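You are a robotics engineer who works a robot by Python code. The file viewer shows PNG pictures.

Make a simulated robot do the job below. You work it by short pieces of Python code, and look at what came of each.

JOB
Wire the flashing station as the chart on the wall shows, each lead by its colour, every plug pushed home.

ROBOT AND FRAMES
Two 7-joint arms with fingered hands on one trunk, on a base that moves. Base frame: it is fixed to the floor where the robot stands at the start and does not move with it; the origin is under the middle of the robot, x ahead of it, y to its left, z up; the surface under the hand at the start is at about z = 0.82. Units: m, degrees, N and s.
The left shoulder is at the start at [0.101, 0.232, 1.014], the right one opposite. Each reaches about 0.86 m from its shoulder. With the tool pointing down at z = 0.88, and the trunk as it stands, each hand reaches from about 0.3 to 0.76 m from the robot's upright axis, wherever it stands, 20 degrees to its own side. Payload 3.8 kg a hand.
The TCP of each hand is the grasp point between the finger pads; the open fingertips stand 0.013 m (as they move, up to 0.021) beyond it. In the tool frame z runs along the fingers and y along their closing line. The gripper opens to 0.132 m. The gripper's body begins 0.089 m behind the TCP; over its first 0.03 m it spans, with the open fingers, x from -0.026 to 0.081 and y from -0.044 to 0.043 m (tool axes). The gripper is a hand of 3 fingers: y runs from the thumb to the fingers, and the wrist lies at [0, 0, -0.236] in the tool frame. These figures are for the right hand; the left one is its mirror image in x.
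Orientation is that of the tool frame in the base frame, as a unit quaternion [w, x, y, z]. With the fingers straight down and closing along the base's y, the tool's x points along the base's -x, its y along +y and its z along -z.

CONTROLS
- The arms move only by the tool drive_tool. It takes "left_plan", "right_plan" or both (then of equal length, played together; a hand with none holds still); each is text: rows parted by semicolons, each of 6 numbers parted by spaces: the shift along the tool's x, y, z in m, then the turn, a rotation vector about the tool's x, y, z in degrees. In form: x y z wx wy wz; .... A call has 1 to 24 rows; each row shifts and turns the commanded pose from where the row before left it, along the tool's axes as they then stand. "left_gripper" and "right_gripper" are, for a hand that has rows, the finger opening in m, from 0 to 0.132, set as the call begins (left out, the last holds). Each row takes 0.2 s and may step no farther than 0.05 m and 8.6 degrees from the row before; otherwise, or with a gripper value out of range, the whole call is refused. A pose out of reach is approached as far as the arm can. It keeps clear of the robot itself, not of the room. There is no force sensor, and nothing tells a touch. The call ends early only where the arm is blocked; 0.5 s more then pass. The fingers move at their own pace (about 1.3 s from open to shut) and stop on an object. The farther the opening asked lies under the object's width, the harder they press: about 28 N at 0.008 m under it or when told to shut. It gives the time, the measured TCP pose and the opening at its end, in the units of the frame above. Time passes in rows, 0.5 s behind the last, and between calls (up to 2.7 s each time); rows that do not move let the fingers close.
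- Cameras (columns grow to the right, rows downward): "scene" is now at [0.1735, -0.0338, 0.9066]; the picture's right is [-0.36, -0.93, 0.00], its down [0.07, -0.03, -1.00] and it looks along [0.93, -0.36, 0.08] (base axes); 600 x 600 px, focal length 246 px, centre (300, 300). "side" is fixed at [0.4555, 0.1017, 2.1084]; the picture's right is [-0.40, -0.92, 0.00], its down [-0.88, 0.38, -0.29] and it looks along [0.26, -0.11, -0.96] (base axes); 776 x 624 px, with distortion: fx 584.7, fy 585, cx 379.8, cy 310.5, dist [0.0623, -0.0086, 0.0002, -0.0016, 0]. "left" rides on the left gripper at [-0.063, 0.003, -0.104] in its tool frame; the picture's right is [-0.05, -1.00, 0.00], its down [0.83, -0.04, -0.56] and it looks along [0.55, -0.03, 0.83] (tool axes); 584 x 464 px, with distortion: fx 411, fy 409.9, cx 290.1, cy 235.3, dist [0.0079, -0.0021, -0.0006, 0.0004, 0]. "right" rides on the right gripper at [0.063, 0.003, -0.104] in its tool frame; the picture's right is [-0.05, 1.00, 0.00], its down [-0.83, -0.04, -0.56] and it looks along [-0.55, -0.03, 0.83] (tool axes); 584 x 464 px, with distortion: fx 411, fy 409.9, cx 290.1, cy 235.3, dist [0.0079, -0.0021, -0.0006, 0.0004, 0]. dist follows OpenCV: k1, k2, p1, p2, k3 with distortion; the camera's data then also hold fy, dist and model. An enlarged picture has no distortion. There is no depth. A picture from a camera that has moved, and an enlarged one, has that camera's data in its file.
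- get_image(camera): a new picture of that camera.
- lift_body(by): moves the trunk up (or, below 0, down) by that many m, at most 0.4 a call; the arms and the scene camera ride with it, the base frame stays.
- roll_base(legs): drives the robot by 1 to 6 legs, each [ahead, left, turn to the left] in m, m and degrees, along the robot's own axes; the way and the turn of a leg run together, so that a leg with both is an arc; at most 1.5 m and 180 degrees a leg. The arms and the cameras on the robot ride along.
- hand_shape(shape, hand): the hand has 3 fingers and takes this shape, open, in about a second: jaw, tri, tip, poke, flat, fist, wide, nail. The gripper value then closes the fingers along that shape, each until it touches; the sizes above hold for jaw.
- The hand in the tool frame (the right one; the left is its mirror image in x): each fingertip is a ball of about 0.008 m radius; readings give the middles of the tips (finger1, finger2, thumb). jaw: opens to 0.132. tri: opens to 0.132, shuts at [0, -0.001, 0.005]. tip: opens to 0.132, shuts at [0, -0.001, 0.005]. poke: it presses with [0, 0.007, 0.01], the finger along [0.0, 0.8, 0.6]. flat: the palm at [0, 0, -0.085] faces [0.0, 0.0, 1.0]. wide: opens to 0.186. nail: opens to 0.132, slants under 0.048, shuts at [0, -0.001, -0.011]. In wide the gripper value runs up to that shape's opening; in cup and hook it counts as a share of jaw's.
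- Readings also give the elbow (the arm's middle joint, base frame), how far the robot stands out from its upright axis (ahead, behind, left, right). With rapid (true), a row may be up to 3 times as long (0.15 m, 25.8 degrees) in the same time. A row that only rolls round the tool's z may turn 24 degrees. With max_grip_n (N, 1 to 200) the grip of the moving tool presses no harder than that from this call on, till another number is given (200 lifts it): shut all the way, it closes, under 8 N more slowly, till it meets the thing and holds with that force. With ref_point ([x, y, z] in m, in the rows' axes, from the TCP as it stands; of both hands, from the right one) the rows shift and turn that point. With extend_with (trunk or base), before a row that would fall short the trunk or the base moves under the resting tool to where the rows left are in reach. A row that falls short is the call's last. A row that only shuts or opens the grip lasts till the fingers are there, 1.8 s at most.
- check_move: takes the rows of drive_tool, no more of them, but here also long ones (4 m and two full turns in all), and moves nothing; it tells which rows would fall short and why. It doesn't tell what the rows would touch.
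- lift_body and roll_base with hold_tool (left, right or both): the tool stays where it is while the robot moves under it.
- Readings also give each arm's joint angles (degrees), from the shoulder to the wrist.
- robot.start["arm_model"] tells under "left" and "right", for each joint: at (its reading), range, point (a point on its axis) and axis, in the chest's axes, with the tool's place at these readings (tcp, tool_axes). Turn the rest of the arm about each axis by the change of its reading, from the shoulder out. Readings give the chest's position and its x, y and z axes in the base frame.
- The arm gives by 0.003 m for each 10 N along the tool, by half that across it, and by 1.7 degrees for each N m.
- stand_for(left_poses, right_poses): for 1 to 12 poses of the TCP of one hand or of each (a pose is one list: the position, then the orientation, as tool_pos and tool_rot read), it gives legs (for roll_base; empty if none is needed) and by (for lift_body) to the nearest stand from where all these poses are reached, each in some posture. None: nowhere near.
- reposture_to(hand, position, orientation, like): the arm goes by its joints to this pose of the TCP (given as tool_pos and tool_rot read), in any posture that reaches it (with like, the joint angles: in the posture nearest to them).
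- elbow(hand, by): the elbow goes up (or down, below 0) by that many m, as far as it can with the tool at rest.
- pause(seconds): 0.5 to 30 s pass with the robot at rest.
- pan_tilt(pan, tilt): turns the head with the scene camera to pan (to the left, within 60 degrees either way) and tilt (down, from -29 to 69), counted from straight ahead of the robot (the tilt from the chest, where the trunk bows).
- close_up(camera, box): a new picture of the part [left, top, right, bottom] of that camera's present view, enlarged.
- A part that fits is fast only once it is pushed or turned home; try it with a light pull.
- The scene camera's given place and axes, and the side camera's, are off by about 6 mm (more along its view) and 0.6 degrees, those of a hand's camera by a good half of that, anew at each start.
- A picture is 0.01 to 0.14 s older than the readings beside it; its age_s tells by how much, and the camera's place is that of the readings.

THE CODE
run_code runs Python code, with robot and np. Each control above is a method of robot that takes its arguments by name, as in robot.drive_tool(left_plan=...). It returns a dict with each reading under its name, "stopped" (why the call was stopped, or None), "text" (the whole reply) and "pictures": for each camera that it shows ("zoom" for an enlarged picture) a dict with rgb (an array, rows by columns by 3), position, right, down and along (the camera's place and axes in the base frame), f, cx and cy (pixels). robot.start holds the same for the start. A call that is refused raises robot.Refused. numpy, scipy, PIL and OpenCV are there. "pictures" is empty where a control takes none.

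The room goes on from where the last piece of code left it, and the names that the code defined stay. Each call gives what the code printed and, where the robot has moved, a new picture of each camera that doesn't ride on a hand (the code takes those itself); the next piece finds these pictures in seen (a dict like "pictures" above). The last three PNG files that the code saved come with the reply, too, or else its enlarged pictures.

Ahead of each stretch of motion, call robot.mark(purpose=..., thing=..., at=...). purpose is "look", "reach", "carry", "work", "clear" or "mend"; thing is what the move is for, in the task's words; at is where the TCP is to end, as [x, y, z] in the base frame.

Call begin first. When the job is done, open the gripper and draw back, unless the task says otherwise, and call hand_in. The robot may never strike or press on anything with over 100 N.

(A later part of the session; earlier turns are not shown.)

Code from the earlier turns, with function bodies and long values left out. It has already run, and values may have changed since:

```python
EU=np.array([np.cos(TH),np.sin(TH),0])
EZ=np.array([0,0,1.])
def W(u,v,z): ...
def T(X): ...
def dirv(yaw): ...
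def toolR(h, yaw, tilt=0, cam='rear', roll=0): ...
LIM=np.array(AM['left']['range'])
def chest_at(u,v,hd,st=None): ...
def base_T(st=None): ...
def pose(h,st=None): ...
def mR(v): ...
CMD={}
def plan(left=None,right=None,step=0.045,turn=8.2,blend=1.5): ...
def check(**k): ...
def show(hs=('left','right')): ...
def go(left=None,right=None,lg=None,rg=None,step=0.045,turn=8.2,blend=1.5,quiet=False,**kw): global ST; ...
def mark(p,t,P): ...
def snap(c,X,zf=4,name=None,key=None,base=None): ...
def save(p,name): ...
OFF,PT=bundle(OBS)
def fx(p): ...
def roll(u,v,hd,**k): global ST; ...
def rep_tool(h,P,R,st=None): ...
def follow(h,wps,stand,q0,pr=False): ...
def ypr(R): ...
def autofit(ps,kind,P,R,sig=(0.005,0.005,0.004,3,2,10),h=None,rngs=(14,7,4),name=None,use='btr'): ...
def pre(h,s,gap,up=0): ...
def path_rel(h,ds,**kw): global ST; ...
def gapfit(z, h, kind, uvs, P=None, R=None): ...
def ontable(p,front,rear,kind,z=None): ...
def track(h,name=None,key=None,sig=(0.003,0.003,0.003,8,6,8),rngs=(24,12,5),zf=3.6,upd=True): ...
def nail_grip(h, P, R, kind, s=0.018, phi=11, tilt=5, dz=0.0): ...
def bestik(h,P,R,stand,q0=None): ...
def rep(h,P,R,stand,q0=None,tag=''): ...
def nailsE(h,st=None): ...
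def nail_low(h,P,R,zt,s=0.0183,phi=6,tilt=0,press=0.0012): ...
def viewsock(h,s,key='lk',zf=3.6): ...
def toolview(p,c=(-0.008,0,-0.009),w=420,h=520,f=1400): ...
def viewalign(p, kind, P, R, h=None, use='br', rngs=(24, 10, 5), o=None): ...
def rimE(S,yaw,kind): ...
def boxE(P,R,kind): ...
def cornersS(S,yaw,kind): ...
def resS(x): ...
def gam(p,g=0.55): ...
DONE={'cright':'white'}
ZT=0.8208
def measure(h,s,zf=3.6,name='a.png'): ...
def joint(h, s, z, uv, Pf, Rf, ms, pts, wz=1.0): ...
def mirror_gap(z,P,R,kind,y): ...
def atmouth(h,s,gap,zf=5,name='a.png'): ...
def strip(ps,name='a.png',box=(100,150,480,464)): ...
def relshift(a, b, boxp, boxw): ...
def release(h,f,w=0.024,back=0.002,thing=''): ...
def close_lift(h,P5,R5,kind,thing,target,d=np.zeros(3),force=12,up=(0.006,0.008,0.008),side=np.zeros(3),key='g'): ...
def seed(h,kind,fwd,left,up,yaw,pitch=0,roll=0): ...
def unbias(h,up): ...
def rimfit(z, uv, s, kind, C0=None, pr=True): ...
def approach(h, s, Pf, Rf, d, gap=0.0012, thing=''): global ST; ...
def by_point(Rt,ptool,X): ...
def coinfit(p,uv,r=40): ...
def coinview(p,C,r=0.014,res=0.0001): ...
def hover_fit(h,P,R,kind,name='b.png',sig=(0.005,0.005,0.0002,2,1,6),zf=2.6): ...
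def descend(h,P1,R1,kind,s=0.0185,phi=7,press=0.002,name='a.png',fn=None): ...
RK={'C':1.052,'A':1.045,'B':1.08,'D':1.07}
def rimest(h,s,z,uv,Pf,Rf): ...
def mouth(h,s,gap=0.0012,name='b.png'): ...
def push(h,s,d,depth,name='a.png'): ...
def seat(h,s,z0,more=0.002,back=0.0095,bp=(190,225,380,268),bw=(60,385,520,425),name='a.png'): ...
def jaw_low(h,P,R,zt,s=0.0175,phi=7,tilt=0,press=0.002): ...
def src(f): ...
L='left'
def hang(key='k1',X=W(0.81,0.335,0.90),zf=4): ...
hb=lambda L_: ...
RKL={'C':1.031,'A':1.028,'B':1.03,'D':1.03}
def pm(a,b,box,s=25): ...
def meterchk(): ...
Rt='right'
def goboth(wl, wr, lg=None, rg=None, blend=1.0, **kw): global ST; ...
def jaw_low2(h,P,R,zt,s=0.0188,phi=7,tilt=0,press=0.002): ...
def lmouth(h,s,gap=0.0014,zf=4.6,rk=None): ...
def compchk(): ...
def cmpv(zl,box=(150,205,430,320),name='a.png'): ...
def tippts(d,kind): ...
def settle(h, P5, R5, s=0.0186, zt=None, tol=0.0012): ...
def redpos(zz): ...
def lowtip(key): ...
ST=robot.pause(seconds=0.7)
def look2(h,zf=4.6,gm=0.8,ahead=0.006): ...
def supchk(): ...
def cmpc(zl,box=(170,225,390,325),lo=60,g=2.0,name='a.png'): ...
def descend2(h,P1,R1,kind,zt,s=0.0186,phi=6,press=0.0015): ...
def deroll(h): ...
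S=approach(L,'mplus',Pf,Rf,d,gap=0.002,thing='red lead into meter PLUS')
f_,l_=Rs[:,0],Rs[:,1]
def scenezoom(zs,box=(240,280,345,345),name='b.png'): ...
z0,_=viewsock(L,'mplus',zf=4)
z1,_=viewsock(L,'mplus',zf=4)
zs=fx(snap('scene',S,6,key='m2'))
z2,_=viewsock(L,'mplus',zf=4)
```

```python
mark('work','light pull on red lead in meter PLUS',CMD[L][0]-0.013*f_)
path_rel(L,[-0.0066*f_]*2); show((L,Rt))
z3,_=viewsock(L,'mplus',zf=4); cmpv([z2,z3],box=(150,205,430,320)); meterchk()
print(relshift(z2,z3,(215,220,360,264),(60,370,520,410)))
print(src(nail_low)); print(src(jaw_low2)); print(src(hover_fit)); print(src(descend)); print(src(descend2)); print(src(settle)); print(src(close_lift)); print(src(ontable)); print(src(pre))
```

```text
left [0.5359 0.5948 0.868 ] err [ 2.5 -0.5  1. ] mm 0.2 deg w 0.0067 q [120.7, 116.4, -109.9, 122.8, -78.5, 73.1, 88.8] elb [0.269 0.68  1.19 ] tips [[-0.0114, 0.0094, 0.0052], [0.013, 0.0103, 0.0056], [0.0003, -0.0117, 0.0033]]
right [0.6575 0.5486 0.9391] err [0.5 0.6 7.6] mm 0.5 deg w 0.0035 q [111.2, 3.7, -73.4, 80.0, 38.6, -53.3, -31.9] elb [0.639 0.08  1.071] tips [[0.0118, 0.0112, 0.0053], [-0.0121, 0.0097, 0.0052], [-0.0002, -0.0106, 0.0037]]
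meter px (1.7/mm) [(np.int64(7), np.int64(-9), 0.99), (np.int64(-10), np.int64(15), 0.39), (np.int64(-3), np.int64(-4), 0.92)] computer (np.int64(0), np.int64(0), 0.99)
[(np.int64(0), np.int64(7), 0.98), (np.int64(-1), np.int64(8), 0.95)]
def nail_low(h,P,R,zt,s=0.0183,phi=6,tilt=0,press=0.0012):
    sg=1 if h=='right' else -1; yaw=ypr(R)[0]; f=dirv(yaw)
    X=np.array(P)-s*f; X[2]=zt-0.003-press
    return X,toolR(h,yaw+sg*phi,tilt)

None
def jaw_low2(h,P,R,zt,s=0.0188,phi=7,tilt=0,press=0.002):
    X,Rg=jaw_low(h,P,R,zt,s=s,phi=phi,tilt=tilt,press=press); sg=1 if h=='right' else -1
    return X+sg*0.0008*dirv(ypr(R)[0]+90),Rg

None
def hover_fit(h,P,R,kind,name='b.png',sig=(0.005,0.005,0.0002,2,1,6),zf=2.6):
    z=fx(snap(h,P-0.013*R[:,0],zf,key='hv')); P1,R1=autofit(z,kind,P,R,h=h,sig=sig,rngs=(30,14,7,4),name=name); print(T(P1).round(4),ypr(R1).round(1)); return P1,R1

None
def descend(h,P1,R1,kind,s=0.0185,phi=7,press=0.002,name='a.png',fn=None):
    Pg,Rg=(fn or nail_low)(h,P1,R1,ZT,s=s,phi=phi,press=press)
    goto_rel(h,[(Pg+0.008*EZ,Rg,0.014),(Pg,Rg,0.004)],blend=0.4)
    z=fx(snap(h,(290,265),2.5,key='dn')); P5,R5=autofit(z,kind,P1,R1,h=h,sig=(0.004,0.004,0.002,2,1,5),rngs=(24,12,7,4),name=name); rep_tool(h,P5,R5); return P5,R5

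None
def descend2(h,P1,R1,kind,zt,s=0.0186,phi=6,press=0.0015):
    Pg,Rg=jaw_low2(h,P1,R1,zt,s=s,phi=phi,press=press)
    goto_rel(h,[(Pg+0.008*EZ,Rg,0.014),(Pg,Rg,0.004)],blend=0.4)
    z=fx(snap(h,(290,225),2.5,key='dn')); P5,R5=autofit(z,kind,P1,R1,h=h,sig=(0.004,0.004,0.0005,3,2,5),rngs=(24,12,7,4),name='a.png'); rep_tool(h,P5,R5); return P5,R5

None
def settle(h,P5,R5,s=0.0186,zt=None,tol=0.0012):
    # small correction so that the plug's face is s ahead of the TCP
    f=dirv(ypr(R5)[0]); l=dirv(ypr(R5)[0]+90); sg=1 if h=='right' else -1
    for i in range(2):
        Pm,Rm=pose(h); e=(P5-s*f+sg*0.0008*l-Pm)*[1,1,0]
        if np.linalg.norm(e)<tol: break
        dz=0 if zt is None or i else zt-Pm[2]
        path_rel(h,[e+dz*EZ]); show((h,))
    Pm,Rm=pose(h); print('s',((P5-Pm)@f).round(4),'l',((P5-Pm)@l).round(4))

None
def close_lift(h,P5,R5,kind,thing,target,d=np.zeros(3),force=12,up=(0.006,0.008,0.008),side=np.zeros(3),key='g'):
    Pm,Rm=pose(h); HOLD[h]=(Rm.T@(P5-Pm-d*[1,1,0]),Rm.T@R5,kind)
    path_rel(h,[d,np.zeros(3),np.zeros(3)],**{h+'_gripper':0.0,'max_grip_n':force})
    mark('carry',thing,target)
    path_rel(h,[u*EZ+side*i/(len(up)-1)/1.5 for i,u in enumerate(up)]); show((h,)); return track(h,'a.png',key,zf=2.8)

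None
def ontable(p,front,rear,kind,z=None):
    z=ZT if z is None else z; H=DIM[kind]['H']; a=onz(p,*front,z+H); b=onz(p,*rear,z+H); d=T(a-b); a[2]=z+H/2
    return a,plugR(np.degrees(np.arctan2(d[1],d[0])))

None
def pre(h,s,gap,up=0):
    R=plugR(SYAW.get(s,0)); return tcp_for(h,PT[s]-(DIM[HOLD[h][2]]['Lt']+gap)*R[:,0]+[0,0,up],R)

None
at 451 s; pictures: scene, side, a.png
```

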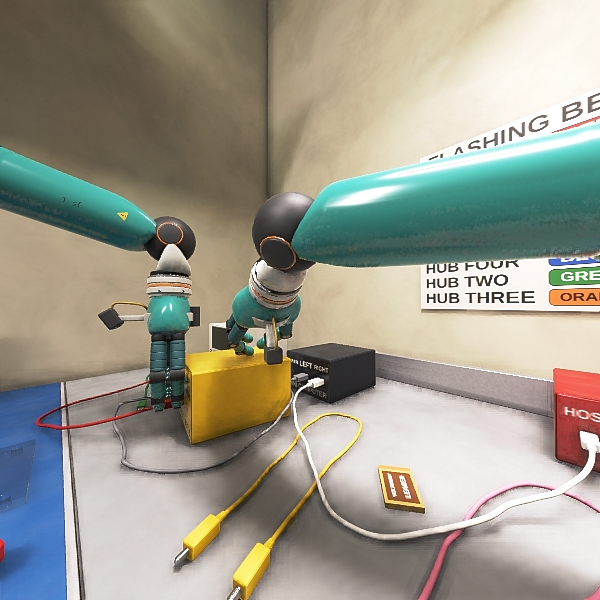

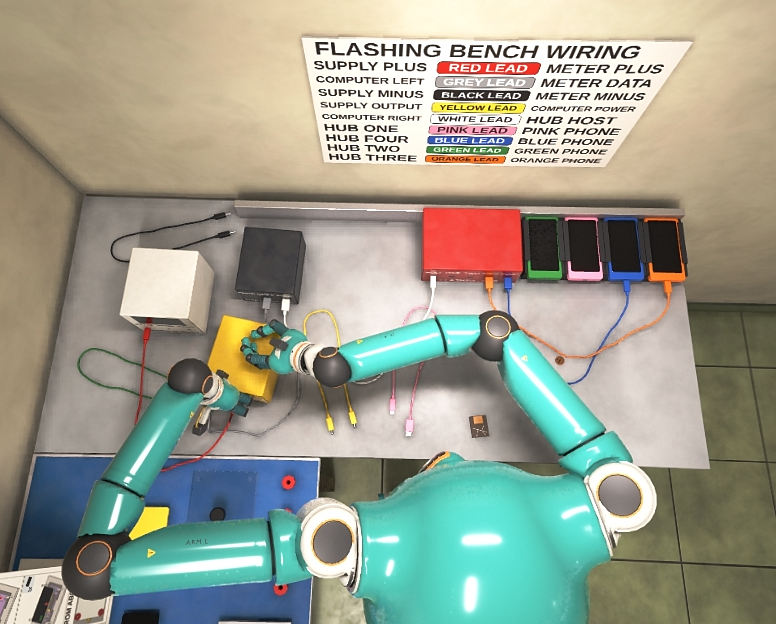

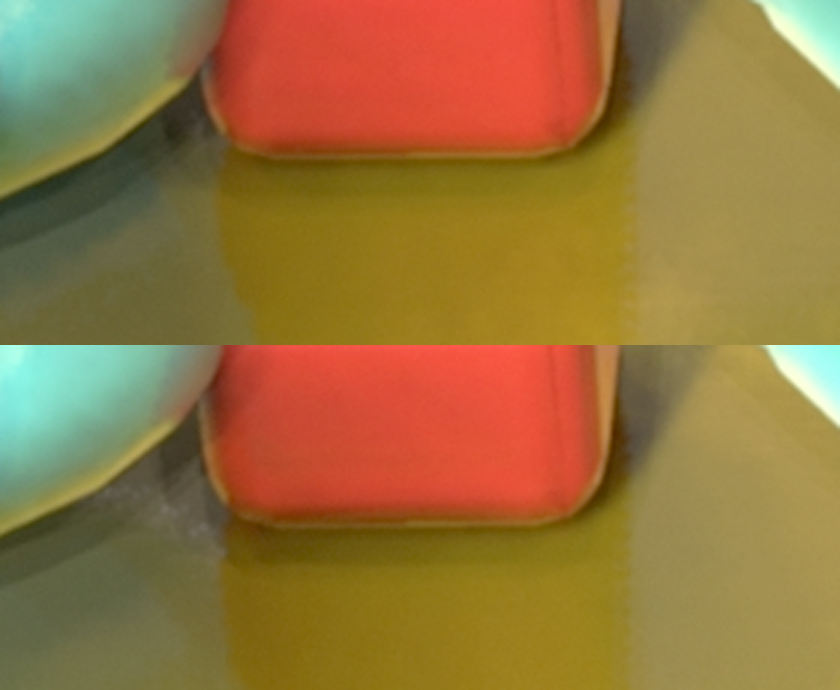

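```python
DONE['mplus']='red'; print(DONE)
zp=snap('side',W(0.53,0.23,0.825),6,key='p1'); save(gam(zp,1.3),'a.png')
zw=snap('side',W(0.62,0.15,0.825),2,key='p2'); save(gam(zw,1.1),'b.png')
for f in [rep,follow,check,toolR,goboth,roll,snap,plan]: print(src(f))
```

```text
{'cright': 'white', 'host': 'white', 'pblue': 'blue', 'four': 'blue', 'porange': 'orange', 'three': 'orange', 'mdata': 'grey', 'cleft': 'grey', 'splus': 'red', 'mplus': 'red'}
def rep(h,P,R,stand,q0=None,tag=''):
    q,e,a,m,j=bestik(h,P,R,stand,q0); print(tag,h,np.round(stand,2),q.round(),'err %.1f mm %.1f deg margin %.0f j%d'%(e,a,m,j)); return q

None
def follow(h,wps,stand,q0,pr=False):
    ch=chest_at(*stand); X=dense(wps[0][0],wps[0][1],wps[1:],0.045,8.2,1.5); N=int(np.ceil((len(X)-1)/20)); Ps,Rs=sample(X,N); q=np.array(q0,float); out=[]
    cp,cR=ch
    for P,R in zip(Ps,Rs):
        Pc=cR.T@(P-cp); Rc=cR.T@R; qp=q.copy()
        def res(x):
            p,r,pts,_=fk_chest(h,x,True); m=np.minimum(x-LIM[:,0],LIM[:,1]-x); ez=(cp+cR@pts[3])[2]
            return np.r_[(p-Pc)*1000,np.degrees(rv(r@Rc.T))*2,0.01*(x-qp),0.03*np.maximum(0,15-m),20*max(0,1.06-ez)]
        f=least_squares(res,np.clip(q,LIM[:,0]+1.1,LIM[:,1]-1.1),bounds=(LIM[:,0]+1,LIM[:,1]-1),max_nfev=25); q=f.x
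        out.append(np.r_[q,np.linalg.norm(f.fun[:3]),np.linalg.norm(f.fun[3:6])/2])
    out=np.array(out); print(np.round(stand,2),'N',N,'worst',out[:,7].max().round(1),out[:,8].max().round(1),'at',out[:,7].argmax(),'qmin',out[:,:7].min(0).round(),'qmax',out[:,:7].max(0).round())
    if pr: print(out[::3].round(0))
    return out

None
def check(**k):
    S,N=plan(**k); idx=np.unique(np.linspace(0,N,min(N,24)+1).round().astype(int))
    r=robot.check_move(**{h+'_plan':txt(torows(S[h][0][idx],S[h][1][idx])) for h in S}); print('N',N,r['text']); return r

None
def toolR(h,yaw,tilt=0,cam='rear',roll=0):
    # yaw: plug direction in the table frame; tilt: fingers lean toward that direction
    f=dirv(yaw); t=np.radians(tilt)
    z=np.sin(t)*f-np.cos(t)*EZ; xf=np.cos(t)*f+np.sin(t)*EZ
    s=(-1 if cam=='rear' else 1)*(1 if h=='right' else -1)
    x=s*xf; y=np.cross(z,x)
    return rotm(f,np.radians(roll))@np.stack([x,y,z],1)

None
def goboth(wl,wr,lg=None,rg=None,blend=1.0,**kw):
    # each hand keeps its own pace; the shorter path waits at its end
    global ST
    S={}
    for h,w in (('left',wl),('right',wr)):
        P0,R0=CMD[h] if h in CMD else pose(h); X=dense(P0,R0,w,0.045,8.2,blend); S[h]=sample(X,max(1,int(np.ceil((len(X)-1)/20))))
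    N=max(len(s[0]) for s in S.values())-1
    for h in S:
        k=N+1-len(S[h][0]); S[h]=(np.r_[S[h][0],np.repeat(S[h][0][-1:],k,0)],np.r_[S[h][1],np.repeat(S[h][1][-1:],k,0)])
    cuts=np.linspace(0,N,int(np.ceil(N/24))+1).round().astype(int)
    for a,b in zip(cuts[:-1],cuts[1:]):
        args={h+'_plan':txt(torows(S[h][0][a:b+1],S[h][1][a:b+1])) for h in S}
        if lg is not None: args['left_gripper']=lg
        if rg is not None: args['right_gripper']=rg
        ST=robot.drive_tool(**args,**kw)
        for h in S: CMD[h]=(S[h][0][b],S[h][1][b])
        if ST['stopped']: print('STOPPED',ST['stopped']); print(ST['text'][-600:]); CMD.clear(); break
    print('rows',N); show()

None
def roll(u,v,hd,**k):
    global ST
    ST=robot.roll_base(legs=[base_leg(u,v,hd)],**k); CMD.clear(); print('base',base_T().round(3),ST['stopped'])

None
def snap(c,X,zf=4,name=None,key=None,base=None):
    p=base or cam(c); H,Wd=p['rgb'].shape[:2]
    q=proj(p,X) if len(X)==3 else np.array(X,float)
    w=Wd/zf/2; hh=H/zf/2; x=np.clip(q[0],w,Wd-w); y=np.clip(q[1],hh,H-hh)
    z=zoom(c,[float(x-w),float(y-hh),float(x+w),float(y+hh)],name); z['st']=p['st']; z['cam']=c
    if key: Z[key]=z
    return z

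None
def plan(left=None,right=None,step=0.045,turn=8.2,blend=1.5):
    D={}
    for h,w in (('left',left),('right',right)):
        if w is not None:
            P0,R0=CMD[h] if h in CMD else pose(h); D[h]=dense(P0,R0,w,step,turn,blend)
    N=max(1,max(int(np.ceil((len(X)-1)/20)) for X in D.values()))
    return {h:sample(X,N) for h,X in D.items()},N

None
at 451 s; pictures: a.png, b.png
```

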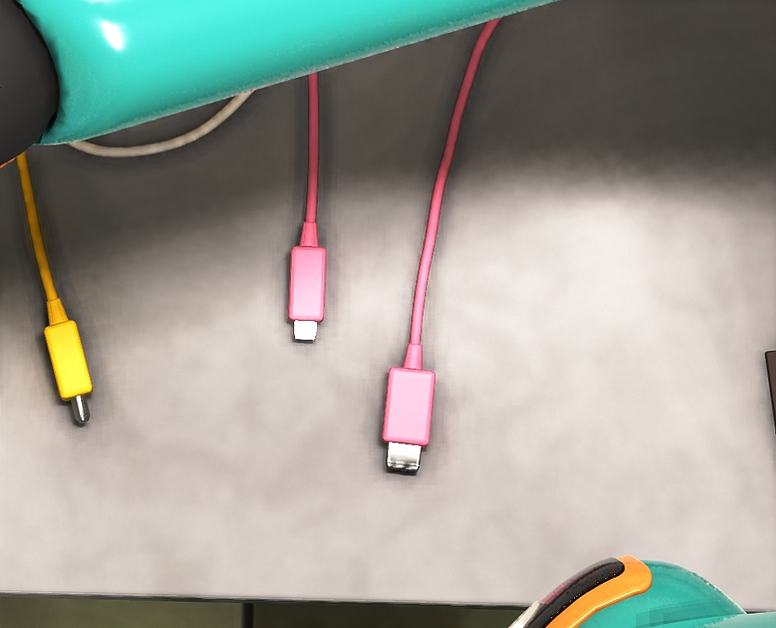

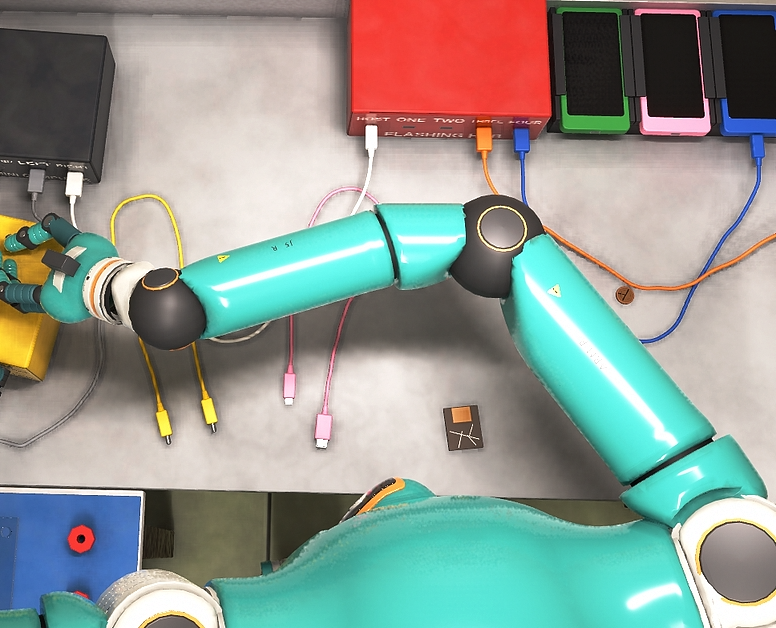

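```python
PC,RC=ontable(zp,(306.5,320),(309,247),'C'); PA,RA=ontable(zp,(407,444),(412,369),'A')
print(T(PC).round(4),ypr(RC).round(1),T(PA).round(4),ypr(RA).round(1))
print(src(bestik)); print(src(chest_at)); print(LIM)
print(base_T())
for st in [(0.256,0.119,9,0.10),(0.235,0.054,20.4,0.10),(0.20,0.054,20.4,0.10),(0.20,0.054,0,0.10)]:
    try:
        for h in (Rt,L):
            Pg,Rg=nail_low(h,PC,RC,ZT,s=0.0185,phi=7); rep(h,Pg,Rg,st,tag='pickC')
    except Exception as e: print(e)
```

```text
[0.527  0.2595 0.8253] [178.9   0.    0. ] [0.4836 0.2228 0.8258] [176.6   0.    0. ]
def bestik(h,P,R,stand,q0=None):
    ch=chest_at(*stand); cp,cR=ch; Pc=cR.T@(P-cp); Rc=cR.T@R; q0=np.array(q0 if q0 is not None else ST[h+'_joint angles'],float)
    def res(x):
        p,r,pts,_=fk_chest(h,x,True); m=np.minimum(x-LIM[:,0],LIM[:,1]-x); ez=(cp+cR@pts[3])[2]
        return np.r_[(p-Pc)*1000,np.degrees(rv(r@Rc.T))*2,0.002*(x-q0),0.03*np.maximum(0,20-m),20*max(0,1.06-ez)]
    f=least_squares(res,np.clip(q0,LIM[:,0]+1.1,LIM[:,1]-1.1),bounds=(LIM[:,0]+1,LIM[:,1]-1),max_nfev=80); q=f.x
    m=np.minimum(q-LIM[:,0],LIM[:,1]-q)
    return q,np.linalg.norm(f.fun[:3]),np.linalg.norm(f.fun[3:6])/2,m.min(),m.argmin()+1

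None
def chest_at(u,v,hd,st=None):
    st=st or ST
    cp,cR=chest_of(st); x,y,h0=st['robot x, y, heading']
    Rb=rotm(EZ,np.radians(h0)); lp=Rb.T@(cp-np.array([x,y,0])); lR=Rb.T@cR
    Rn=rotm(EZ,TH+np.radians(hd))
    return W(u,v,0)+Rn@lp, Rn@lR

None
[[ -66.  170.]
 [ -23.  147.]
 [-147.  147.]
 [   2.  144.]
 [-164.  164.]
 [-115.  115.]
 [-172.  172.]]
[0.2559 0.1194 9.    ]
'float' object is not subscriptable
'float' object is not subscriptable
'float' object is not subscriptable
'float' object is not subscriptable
at 451 s; pictures: none, as the robot has not moved
```

```python
print(ST['right_joint angles'],ST['left_joint angles'])
seeds=[[60,10,-60,90,40,-50,q7] for q7 in (-150,-60,60,150)]+[[60,10,-60,90,-100,60,q7] for q7 in (-120,0,120)]
for st in [(0.256,0.119,9),(0.235,0.054,20.4)]:
    Pg,Rg=nail_low(Rt,PC,RC,ZT,s=0.0185,phi=7)
    for s_ in seeds: rep(Rt,Pg,Rg,st,s_,tag='pickC')
    for s_ in seeds[:4]: rep(Rt,PT['ppink']-0.02*EU-0.008*EZ,toolR(Rt,7),st,s_,tag='ppink')
```

```text
[111.2, 3.7, -73.4, 80.0, 38.6, -53.3, -31.9] [120.7, 116.4, -109.9, 122.8, -78.5, 73.1, 88.8]
pickC right [0.26 0.12 9.  ] [ 108.   20.  -80.  111.   83.  -87. -154.] err 0.0 mm 0.0 deg margin 18 j7
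pickC right [0.26 0.12 9.  ] [ 112.   21.  -83.  111.   85.  -82. -153.] err 0.0 mm 0.0 deg margin 19 j7
pickC right [0.26 0.12 9.  ] [  70.   10.  -47.  113.   55. -114.  171.] err 14.4 mm 18.8 deg margin 1 j6
pickC right [0.26 0.12 9.  ] [  70.   10.  -47.  113.   55. -114.  171.] err 14.4 mm 18.8 deg margin 1 j6
pickC right [0.26 0.12 9.  ] [106.  20. -77. 111. -99.  90.  26.] err 0.0 mm 0.0 deg margin 25 j6
pickC right [0.26 0.12 9.  ] [106.  20. -77. 111. -99.  90.  26.] err 0.0 mm 0.0 deg margin 25 j6
pickC right [0.26 0.12 9.  ] [106.  20. -77. 111. -99.  89.  26.] err 0.0 mm 0.0 deg margin 26 j6
ppink right [0.26 0.12 9.  ] [ 67.  79. -36.  99.  85. -95. -54.] err 0.0 mm 0.0 deg margin 20 j6
ppink right [0.26 0.12 9.  ] [ 67.  79. -36.  99.  85. -95. -54.] err 0.0 mm 0.0 deg margin 20 j6
ppink right [0.26 0.12 9.  ] [ 68.  80. -38.  99.  86. -94. -54.] err 0.0 mm 0.0 deg margin 21 j6
ppink right [0.26 0.12 9.  ] [ 69.  80. -40.  99.  86. -93. -54.] err 0.0 mm 0.0 deg margin 22 j6
pickC right [ 0.24  0.05 20.4 ] [ 104.   23.  -76.  104.   81.  -89. -153.] err 0.0 mm 0.0 deg margin 19 j7
pickC right [ 0.24  0.05 20.4 ] [ 105.   24.  -77.  104.   82.  -89. -153.] err 0.0 mm 0.0 deg margin 19 j7
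pickC right [ 0.24  0.05 20.4 ] [  69.   10.  -40.  108.   51. -114.  171.] err 15.4 mm 19.3 deg margin 1 j6
pickC right [ 0.24  0.05 20.4 ] [  69.   10.  -40.  108.   51. -114.  171.] err 15.4 mm 19.3 deg margin 1 j6
pickC right [ 0.24  0.05 20.4 ] [104.  23. -76. 104. -99.  89.  27.] err 0.0 mm 0.0 deg margin 26 j6
pickC right [ 0.24  0.05 20.4 ] [104.  23. -76. 104. -99.  89.  27.] err 0.0 mm 0.0 deg margin 26 j6
pickC right [ 0.24  0.05 20.4 ] [104.  23. -76. 104. -99.  89.  27.] err 0.0 mm 0.0 deg margin 26 j6
ppink right [ 0.24  0.05 20.4 ] [ 53.  86. -25. 105.  88. -93. -45.] err 0.0 mm 0.0 deg margin 22 j6
ppink right [ 0.24  0.05 20.4 ] [ 54.  88. -28. 105.  89. -91. -45.] err 0.0 mm 0.0 deg margin 24 j6
ppink right [ 0.24  0.05 20.4 ] [ 55.  88. -28. 105.  89. -91. -45.] err 0.0 mm 0.0 deg margin 24 j6
ppink right [ 0.24  0.05 20.4 ] [ 54.  87. -27. 105.  88. -91. -45.] err 0.0 mm 0.0 deg margin 24 j6
at 451 s; pictures: none, as the robot has not moved
```

```python
Pc,Rc=release(L,f_,w=0.02,back=0.002,thing='red lead in meter PLUS')
Pg,Rg=nail_low(Rt,PC,RC,ZT,s=0.0185,phi=7,press=0.002)
wl=[(Pc+0.03*EZ-0.003*f_,Rc,0.02),(Pc+0.15*EZ-0.015*f_,Rc)]
Pr,Rr=CMD[Rt]
wr=[(Pr+0.035*EZ,Rr,0.02),(W(0.64,0.42,1.0),toolR(Rt,100,30)),(Pg+0.13*EZ,Rg)]
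check(right=wr); check(left=wl)
```

```text
N 20 every row is in reach
right fingertips at the last pose, as now bent (base frame): [[0.611, -0.007, 0.942], [0.588, 0.001, 0.942], [0.606, 0.017, 0.943]]
N 6 every row is in reach
left fingertips at the last pose, as now bent (base frame): [[0.702, 0.319, 1.014], [0.719, 0.302, 1.014], [0.736, 0.337, 1.012]]
at 452 s; pictures: scene, side
```

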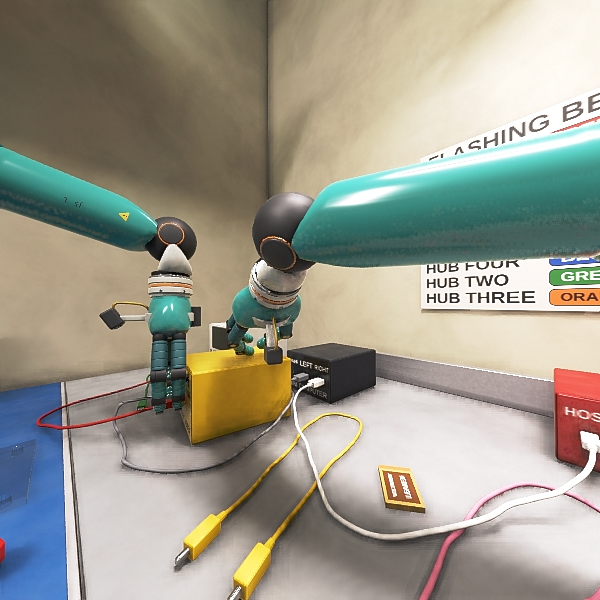

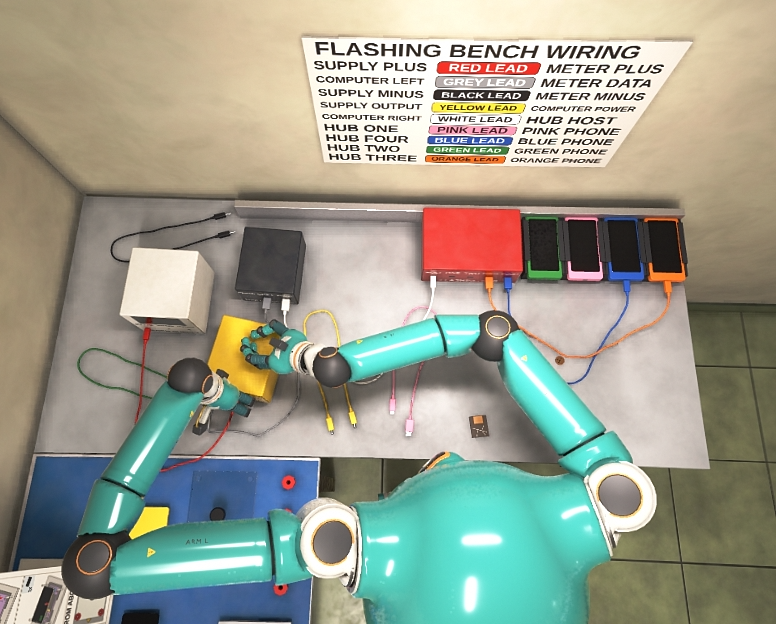

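```python
mark('reach','pink lead, small plug',Pg)
goboth(wl,wr,blend=1.0)
ST=robot.hand_shape(shape='nail',hand='right'); CMD.pop(Rt,None)
go(right=[(Pg+0.04*EZ,Rg,0.018)],rg=0.019)
P1,R1=hover_fit(Rt,PC,RC,'C')
```

```text
rows 20
left [0.5199 0.5966 1.0177] err [-0.8 -1.3  0.7] mm 0.2 deg w 0.0207 q [137.5, 120.8, -95.8, 118.6, -66.4, 102.3, 90.0] elb [0.244 0.675 1.185] tips [[-0.0121, 0.0177, 0.0047], [0.0113, 0.0182, 0.0049], [-0.0005, -0.0192, 0.0036]]
right [0.5468 0.2612 0.9471] err [1.3 2.1 1.3] mm 0.2 deg w 0.0036 q [122.0, 24.6, -68.8, 110.3, 100.3, -92.9, -153.9] elb [ 0.676 -0.005  1.164] tips [[0.0122, 0.0094, 0.0052], [-0.0121, 0.0097, 0.0052], [-0.0002, -0.0106, 0.0037]]
rows 7 clock 459.5
right [0.5421 0.2567 0.8562] err [-3.3 -2.4  0.4] mm 0.1 deg w 0.026 q [113.7, 22.3, -77.1, 113.0, 88.9, -87.4, -152.0] elb [ 0.687 -0.006  1.107] tips [[0.0118, 0.0193, -0.0114], [-0.0122, 0.0198, -0.0112], [-0.0001, -0.0277, -0.0119]]
auto dx [-4.07 -0.65  0.02] [-0.1  0.5 -0.7] sd [0.22 0.12 0.2 ] [1.5 0.9 0.3] n 82 in 67
[0.5311 0.26   0.8253] [178.3   0.5  -0.1]
at 460 s; pictures: scene, side, b.png
```

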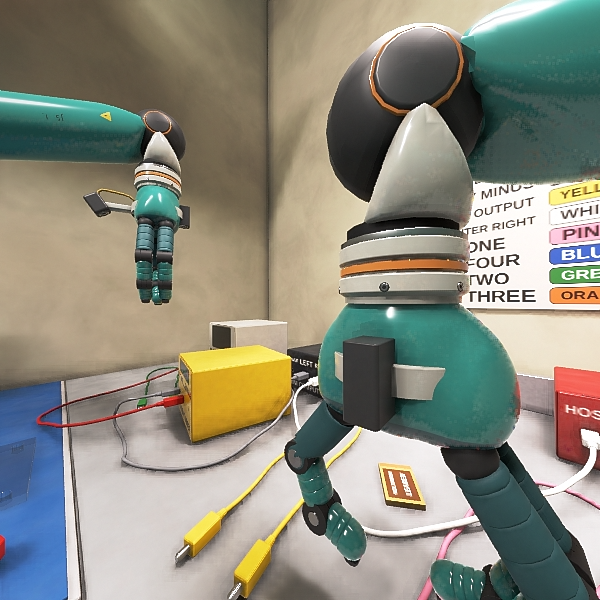

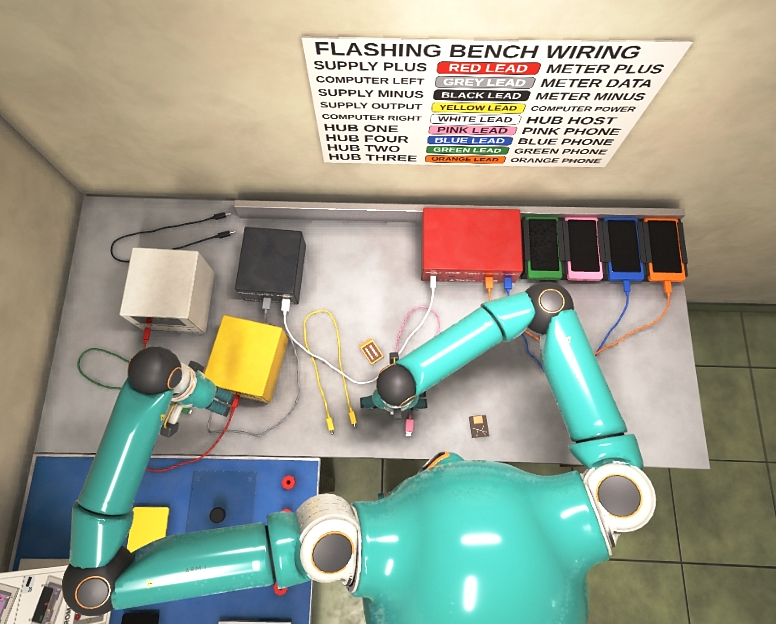

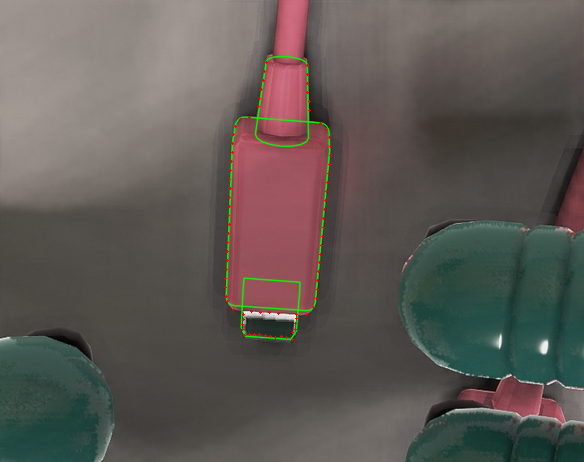

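```python
P5,R5=descend(Rt,P1,R1,'C')
```

```text
rows 5 clock 461.2
right [0.5508 0.2612 0.8175] err [-2.1 -0.7  2.1] mm 0.2 deg w 0.0199 q [109.9, 20.9, -81.6, 110.0, 84.0, -84.1, -153.6] elb [ 0.68  -0.006  1.087] tips [[0.0118, 0.017, -0.0105], [-0.0124, 0.0187, -0.0118], [0.0006, -0.018, -0.0126]]
auto dx [-0.3  -0.44  2.14] [0.5 0.3 0. ] sd [0.42 0.11 0.46] [1.2 0.7 0.2] n 92 in 73
in hand: front face fwd/left/up mm [19.44 -1.   10.  ] yaw/pitch(down+)/roll [-7.   0.8  0.4]
at 461 s; pictures: scene, side, a.png
```

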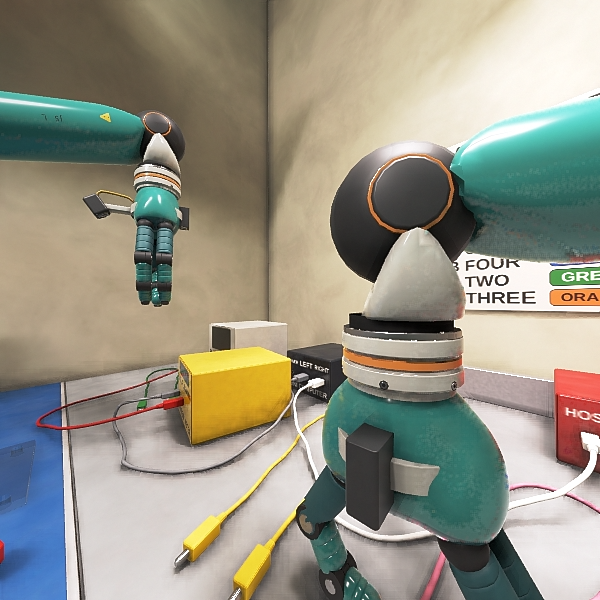

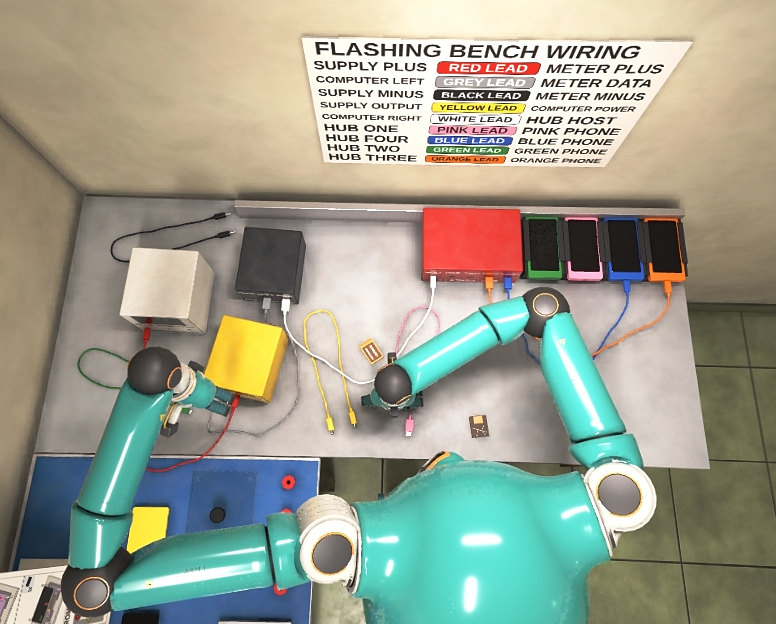

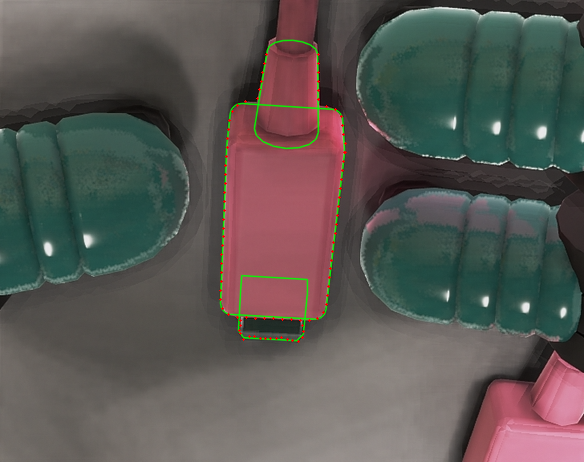

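```python
f=dirv(ypr(R5)[0]); l=dirv(ypr(R5)[0]+90)
path_rel(Rt,[0.0028*f-0.0003*EZ]); show((Rt,))
z=fx(snap(Rt,(290,265),2.5,key='dn')); P5,R5=autofit(z,'C',P5,R5,h=Rt,sig=(0.004,0.004,0.002,2,1,5),rngs=(24,12,7,4),name='b.png'); rep_tool(Rt,P5,R5)
Pm,Rm=pose(Rt); fw=(P5-Pm)@f; print(fw)
if 0.0158<fw<0.0178:
    r=close_lift(Rt,P5,R5,'C','pink lead to the pink phone',PT['ppink']-0.03*EU,key='g')
```

```text
right [0.5478 0.2609 0.8171] err [-2.3 -1.1  2. ] mm 0.2 deg w 0.0199 q [110.0, 20.7, -81.5, 110.5, 84.0, -84.3, -152.9] elb [ 0.681 -0.005  1.086] tips [[0.0118, 0.017, -0.0105], [-0.0124, 0.0187, -0.0118], [0.0006, -0.018, -0.0126]]
auto dx [-0.32  0.04 -0.78] [-0.3  1.2 -0. ] sd [0.42 0.12 0.49] [1.3 0.7 0.3] n 90 in 72
in hand: front face fwd/left/up mm [16.07 -0.96  9.58] yaw/pitch(down+)/roll [-7.   2.1  0.1]
0.01606533544037436
right [0.5477 0.2596 0.8381] err [-2.4 -2.4  1. ] mm 0.2 deg w 0.0091 q [111.6, 21.6, -79.4, 111.4, 86.4, -85.8, -152.6] elb [ 0.68  -0.004  1.098] tips [[0.0119, 0.0117, -0.011], [-0.0118, 0.0114, -0.0111], [-0.0005, -0.013, -0.0127]]
auto dx [-0.14 -0.56  1.92] [-1.4 -3.   2.3] sd [0.54 0.08 0.56] [1.4 0.8 0.2] n 61 in 56
in hand: front face fwd/left/up mm [15.94 -1.51 11.51] yaw/pitch(down+)/roll [-4.6 -0.9 -1.3]
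at 464 s; pictures: scene, side, b.png, a.png
```

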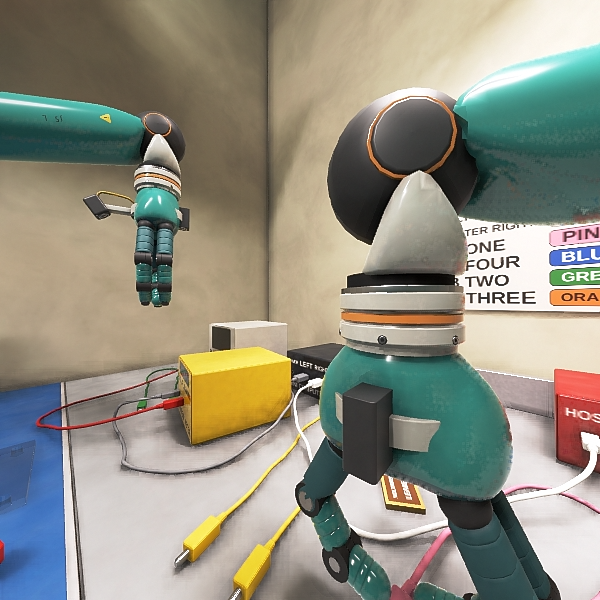

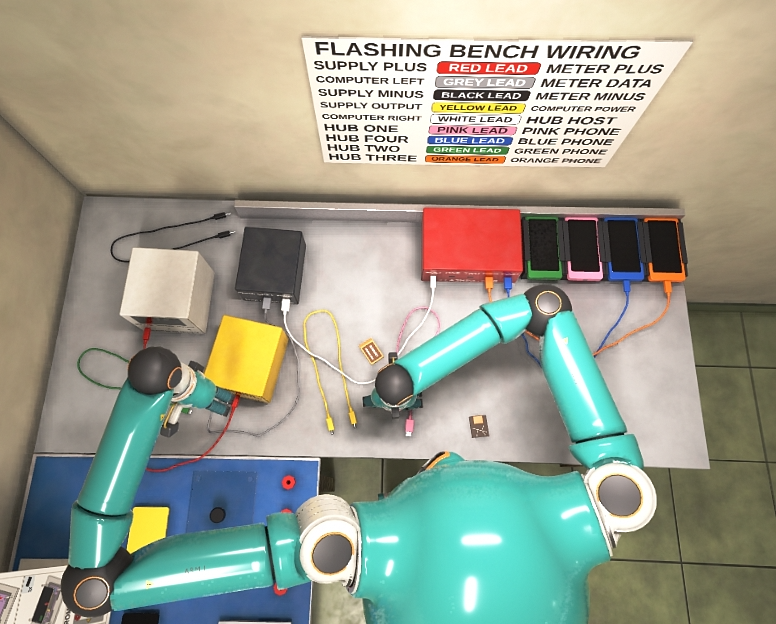

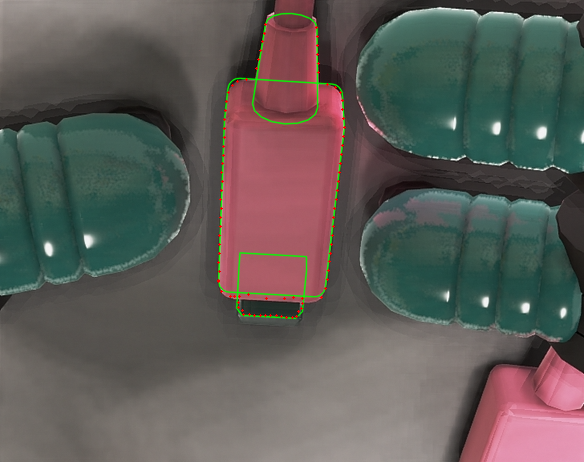

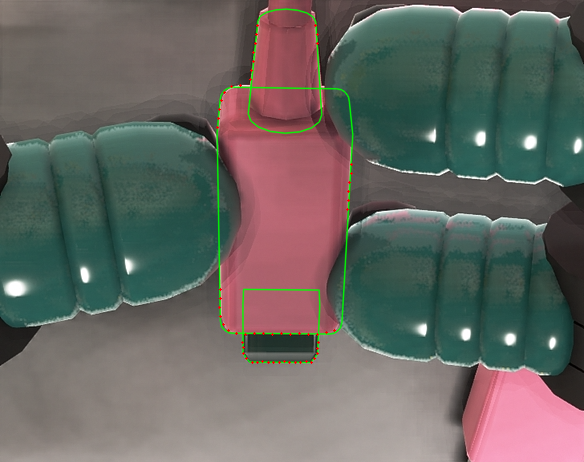

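```python
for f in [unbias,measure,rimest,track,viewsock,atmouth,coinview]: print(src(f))
print(RK,RKL)
Pp,Rp=pre(Rt,'ppink',0.014); print(T(Pp))
wr=[(W(0.53,0.245,0.885),toolR(Rt,172),0.025),(W(0.53,0.17,0.94),toolR(Rt,120),0.03),(W(0.63,0.03,0.96),toolR(Rt,55),0.03),(Pp+W(-0.045,0.03,0.05)-W(0,0,0),toolR(Rt,10),0.03),(Pp,Rp,0.018)]
check(right=wr)
o=follow(Rt,[CMD[Rt]]+wr,base_T(),ST['right_joint angles'])
```

```text
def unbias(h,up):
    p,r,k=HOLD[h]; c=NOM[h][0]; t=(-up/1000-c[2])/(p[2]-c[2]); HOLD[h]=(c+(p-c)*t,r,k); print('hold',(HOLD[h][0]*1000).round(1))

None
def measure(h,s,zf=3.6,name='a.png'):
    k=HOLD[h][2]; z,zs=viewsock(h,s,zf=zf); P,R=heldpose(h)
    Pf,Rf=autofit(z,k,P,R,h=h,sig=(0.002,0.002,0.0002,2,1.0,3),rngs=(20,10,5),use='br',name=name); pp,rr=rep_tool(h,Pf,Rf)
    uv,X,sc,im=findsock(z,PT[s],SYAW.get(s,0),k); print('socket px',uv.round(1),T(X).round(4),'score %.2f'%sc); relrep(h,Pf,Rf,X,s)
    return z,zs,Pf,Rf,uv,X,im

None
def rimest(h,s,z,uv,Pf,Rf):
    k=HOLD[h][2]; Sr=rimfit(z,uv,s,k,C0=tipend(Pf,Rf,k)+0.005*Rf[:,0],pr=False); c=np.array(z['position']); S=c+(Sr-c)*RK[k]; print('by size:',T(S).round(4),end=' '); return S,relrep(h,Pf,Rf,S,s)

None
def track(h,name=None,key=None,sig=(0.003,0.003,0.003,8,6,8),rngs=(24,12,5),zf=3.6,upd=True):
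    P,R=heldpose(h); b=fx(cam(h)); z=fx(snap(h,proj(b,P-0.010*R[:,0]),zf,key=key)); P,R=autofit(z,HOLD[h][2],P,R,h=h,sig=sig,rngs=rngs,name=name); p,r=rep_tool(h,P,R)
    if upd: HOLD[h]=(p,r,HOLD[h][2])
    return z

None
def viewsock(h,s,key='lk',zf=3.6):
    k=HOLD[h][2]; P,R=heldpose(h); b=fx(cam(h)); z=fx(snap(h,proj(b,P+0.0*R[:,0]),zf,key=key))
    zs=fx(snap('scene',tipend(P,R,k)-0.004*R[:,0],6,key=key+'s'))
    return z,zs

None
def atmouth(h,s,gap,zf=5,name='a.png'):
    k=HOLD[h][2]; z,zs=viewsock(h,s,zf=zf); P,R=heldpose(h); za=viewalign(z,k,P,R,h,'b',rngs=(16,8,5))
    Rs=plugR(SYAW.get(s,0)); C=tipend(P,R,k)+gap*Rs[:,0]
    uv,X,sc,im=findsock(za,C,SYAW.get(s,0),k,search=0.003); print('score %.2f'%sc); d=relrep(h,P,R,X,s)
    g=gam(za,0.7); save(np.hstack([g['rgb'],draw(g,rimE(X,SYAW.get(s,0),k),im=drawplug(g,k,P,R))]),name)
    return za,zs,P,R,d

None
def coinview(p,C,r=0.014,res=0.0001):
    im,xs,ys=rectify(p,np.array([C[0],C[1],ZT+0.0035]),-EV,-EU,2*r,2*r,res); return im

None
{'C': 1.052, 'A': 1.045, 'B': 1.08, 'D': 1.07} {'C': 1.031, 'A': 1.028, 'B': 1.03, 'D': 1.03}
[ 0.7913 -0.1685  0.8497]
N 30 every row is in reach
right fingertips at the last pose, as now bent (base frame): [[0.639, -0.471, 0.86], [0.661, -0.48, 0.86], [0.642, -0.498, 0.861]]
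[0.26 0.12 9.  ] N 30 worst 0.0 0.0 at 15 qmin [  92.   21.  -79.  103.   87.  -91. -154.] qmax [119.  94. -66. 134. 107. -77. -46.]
at 464 s; pictures: scene, side
```

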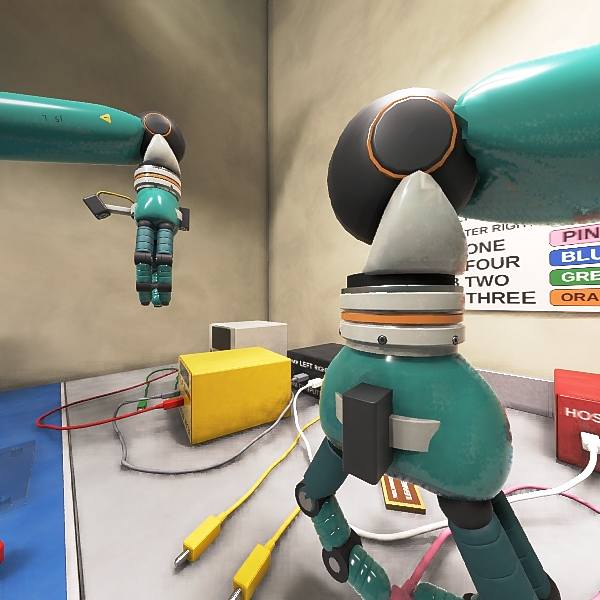

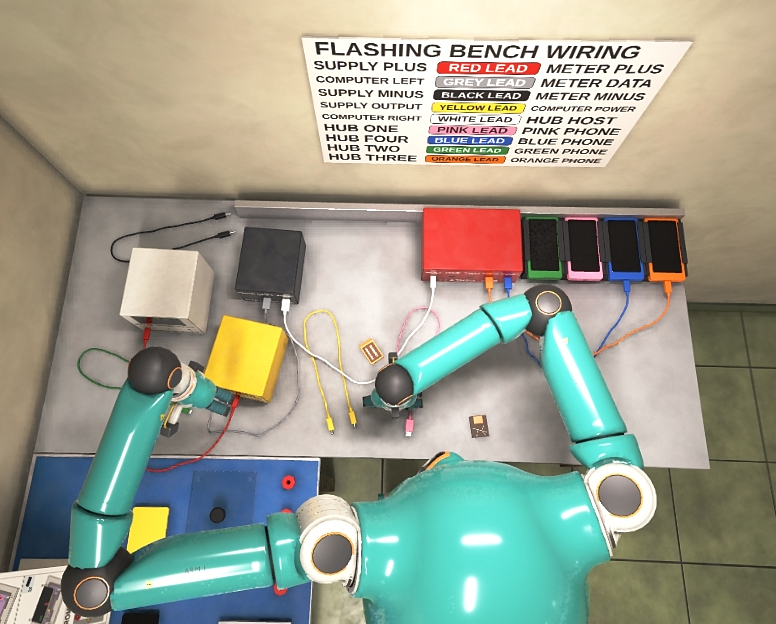

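```python
unbias(Rt,8.8)
print({k:v for k,v in ST.items() if 'head' in k or 'pan' in k or 'tilt' in k})
go(right=wr[:3],blend=1.2)
zw=snap('side',W(0.62,0.15,0.825),2,key='p2'); save(gam(zw,1.0),'a.png')
```

```text
hold [-18.3  -1.6  -8.8]
{'robot x, y, heading': [0.2823, 0.0011, -15.8], 'head pan, tilt': [36.0, 0.0]}
rows 18 clock 467.9
right [0.6297 0.028  0.9599] err [-0.3 -2.  -0.1] mm 0.4 deg w 0.0091 q [113.3, 72.8, -68.6, 133.3, 107.1, -89.7, -49.4] elb [ 0.632 -0.273  1.19 ] tips [[0.0119, 0.0117, -0.011], [-0.0118, 0.0114, -0.0111], [-0.0003, -0.0144, -0.0131]]
at 468 s; pictures: scene, side, a.png
```

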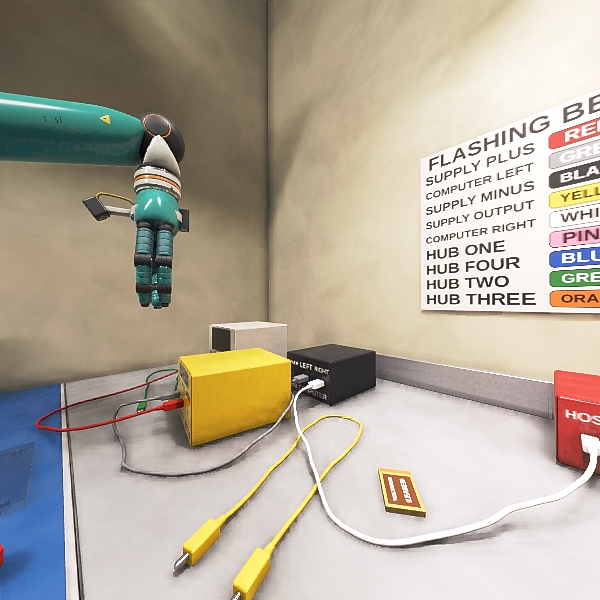

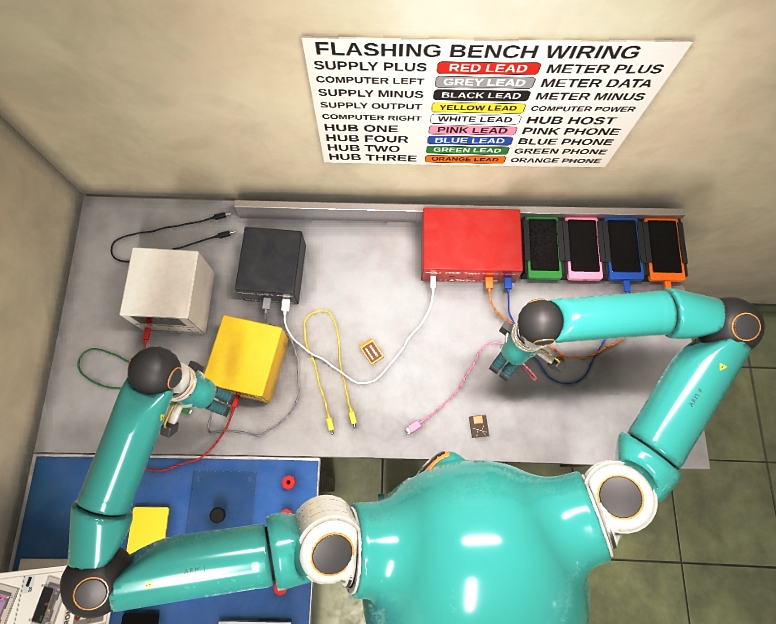

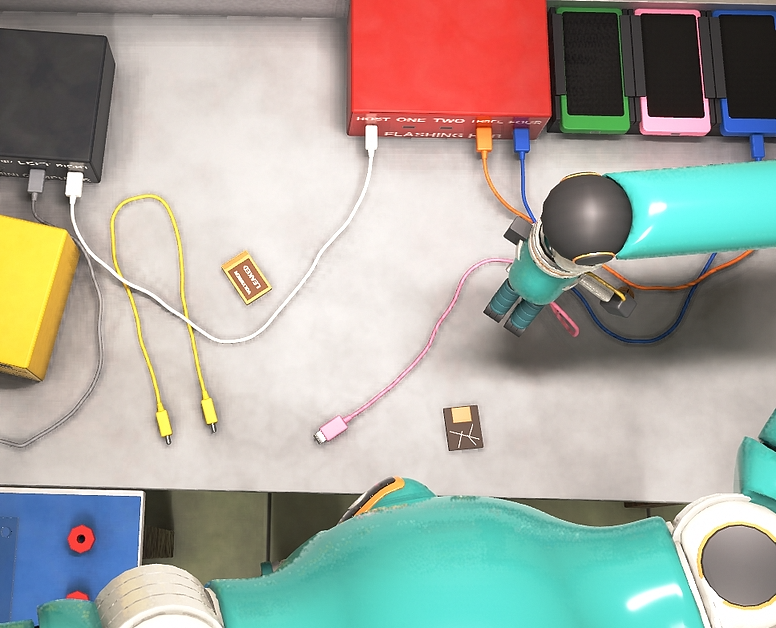

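```python
Pp,Rp=pre(Rt,'ppink',0.013)
wr=[(W(0.735,-0.09,0.965),toolR(Rt,22),0.035),(Pp-0.006*EU+0.06*EZ,Rp,0.03),(Pp,Rp,0.016)]
go(right=wr,blend=1.2)
z,zs,Pf,Rf,uv,X,im=measure(Rt,'ppink'); S,d=rimest(Rt,'ppink',z,uv,Pf,Rf)
save(gam(im,0.7) if isinstance(im,dict) else im,'b.png')
zw=snap('side',W(0.69,-0.08,0.825),3,key='p2'); save(gam(zw,1.0),'c.png')
```

```text
rows 14 clock 471.0
right [ 0.7888 -0.1718  0.8515] err [-1.2 -3.2 -1. ] mm 0.1 deg w 0.009 q [96.9, 91.4, -79.9, 103.9, 99.2, -76.4, -51.8] elb [ 0.56  -0.356  1.153] tips [[0.0132, 0.0114, -0.0122], [-0.0118, 0.0114, -0.0111], [0.0002, -0.014, -0.0114]]
auto dx [ 0.11 -0.32 -0.  ] [-0.2 -0.  -0.1] sd [0.2  0.14 0.2 ] [1.3 1.  0.4] n 38 in 34
in hand: front face fwd/left/up mm [18.33 -1.97  8.81] yaw/pitch(down+)/roll [-4.8 -0.9 -1.5]
socket px [320.4 415.6] [ 0.8284 -0.169   0.8616] score 1.31
socket from tip: ahead/left/up mm [14.08  3.39  1.67] plug yaw/pitch/roll [-0.   0.1 -0.2]
by size: [ 0.8297 -0.169   0.8604] socket from tip: ahead/left/up mm [15.33  3.41  0.4 ] plug yaw/pitch/roll [-0.   0.1 -0.2]
at 471 s; pictures: scene, side, a.png, b.png, c.png
```

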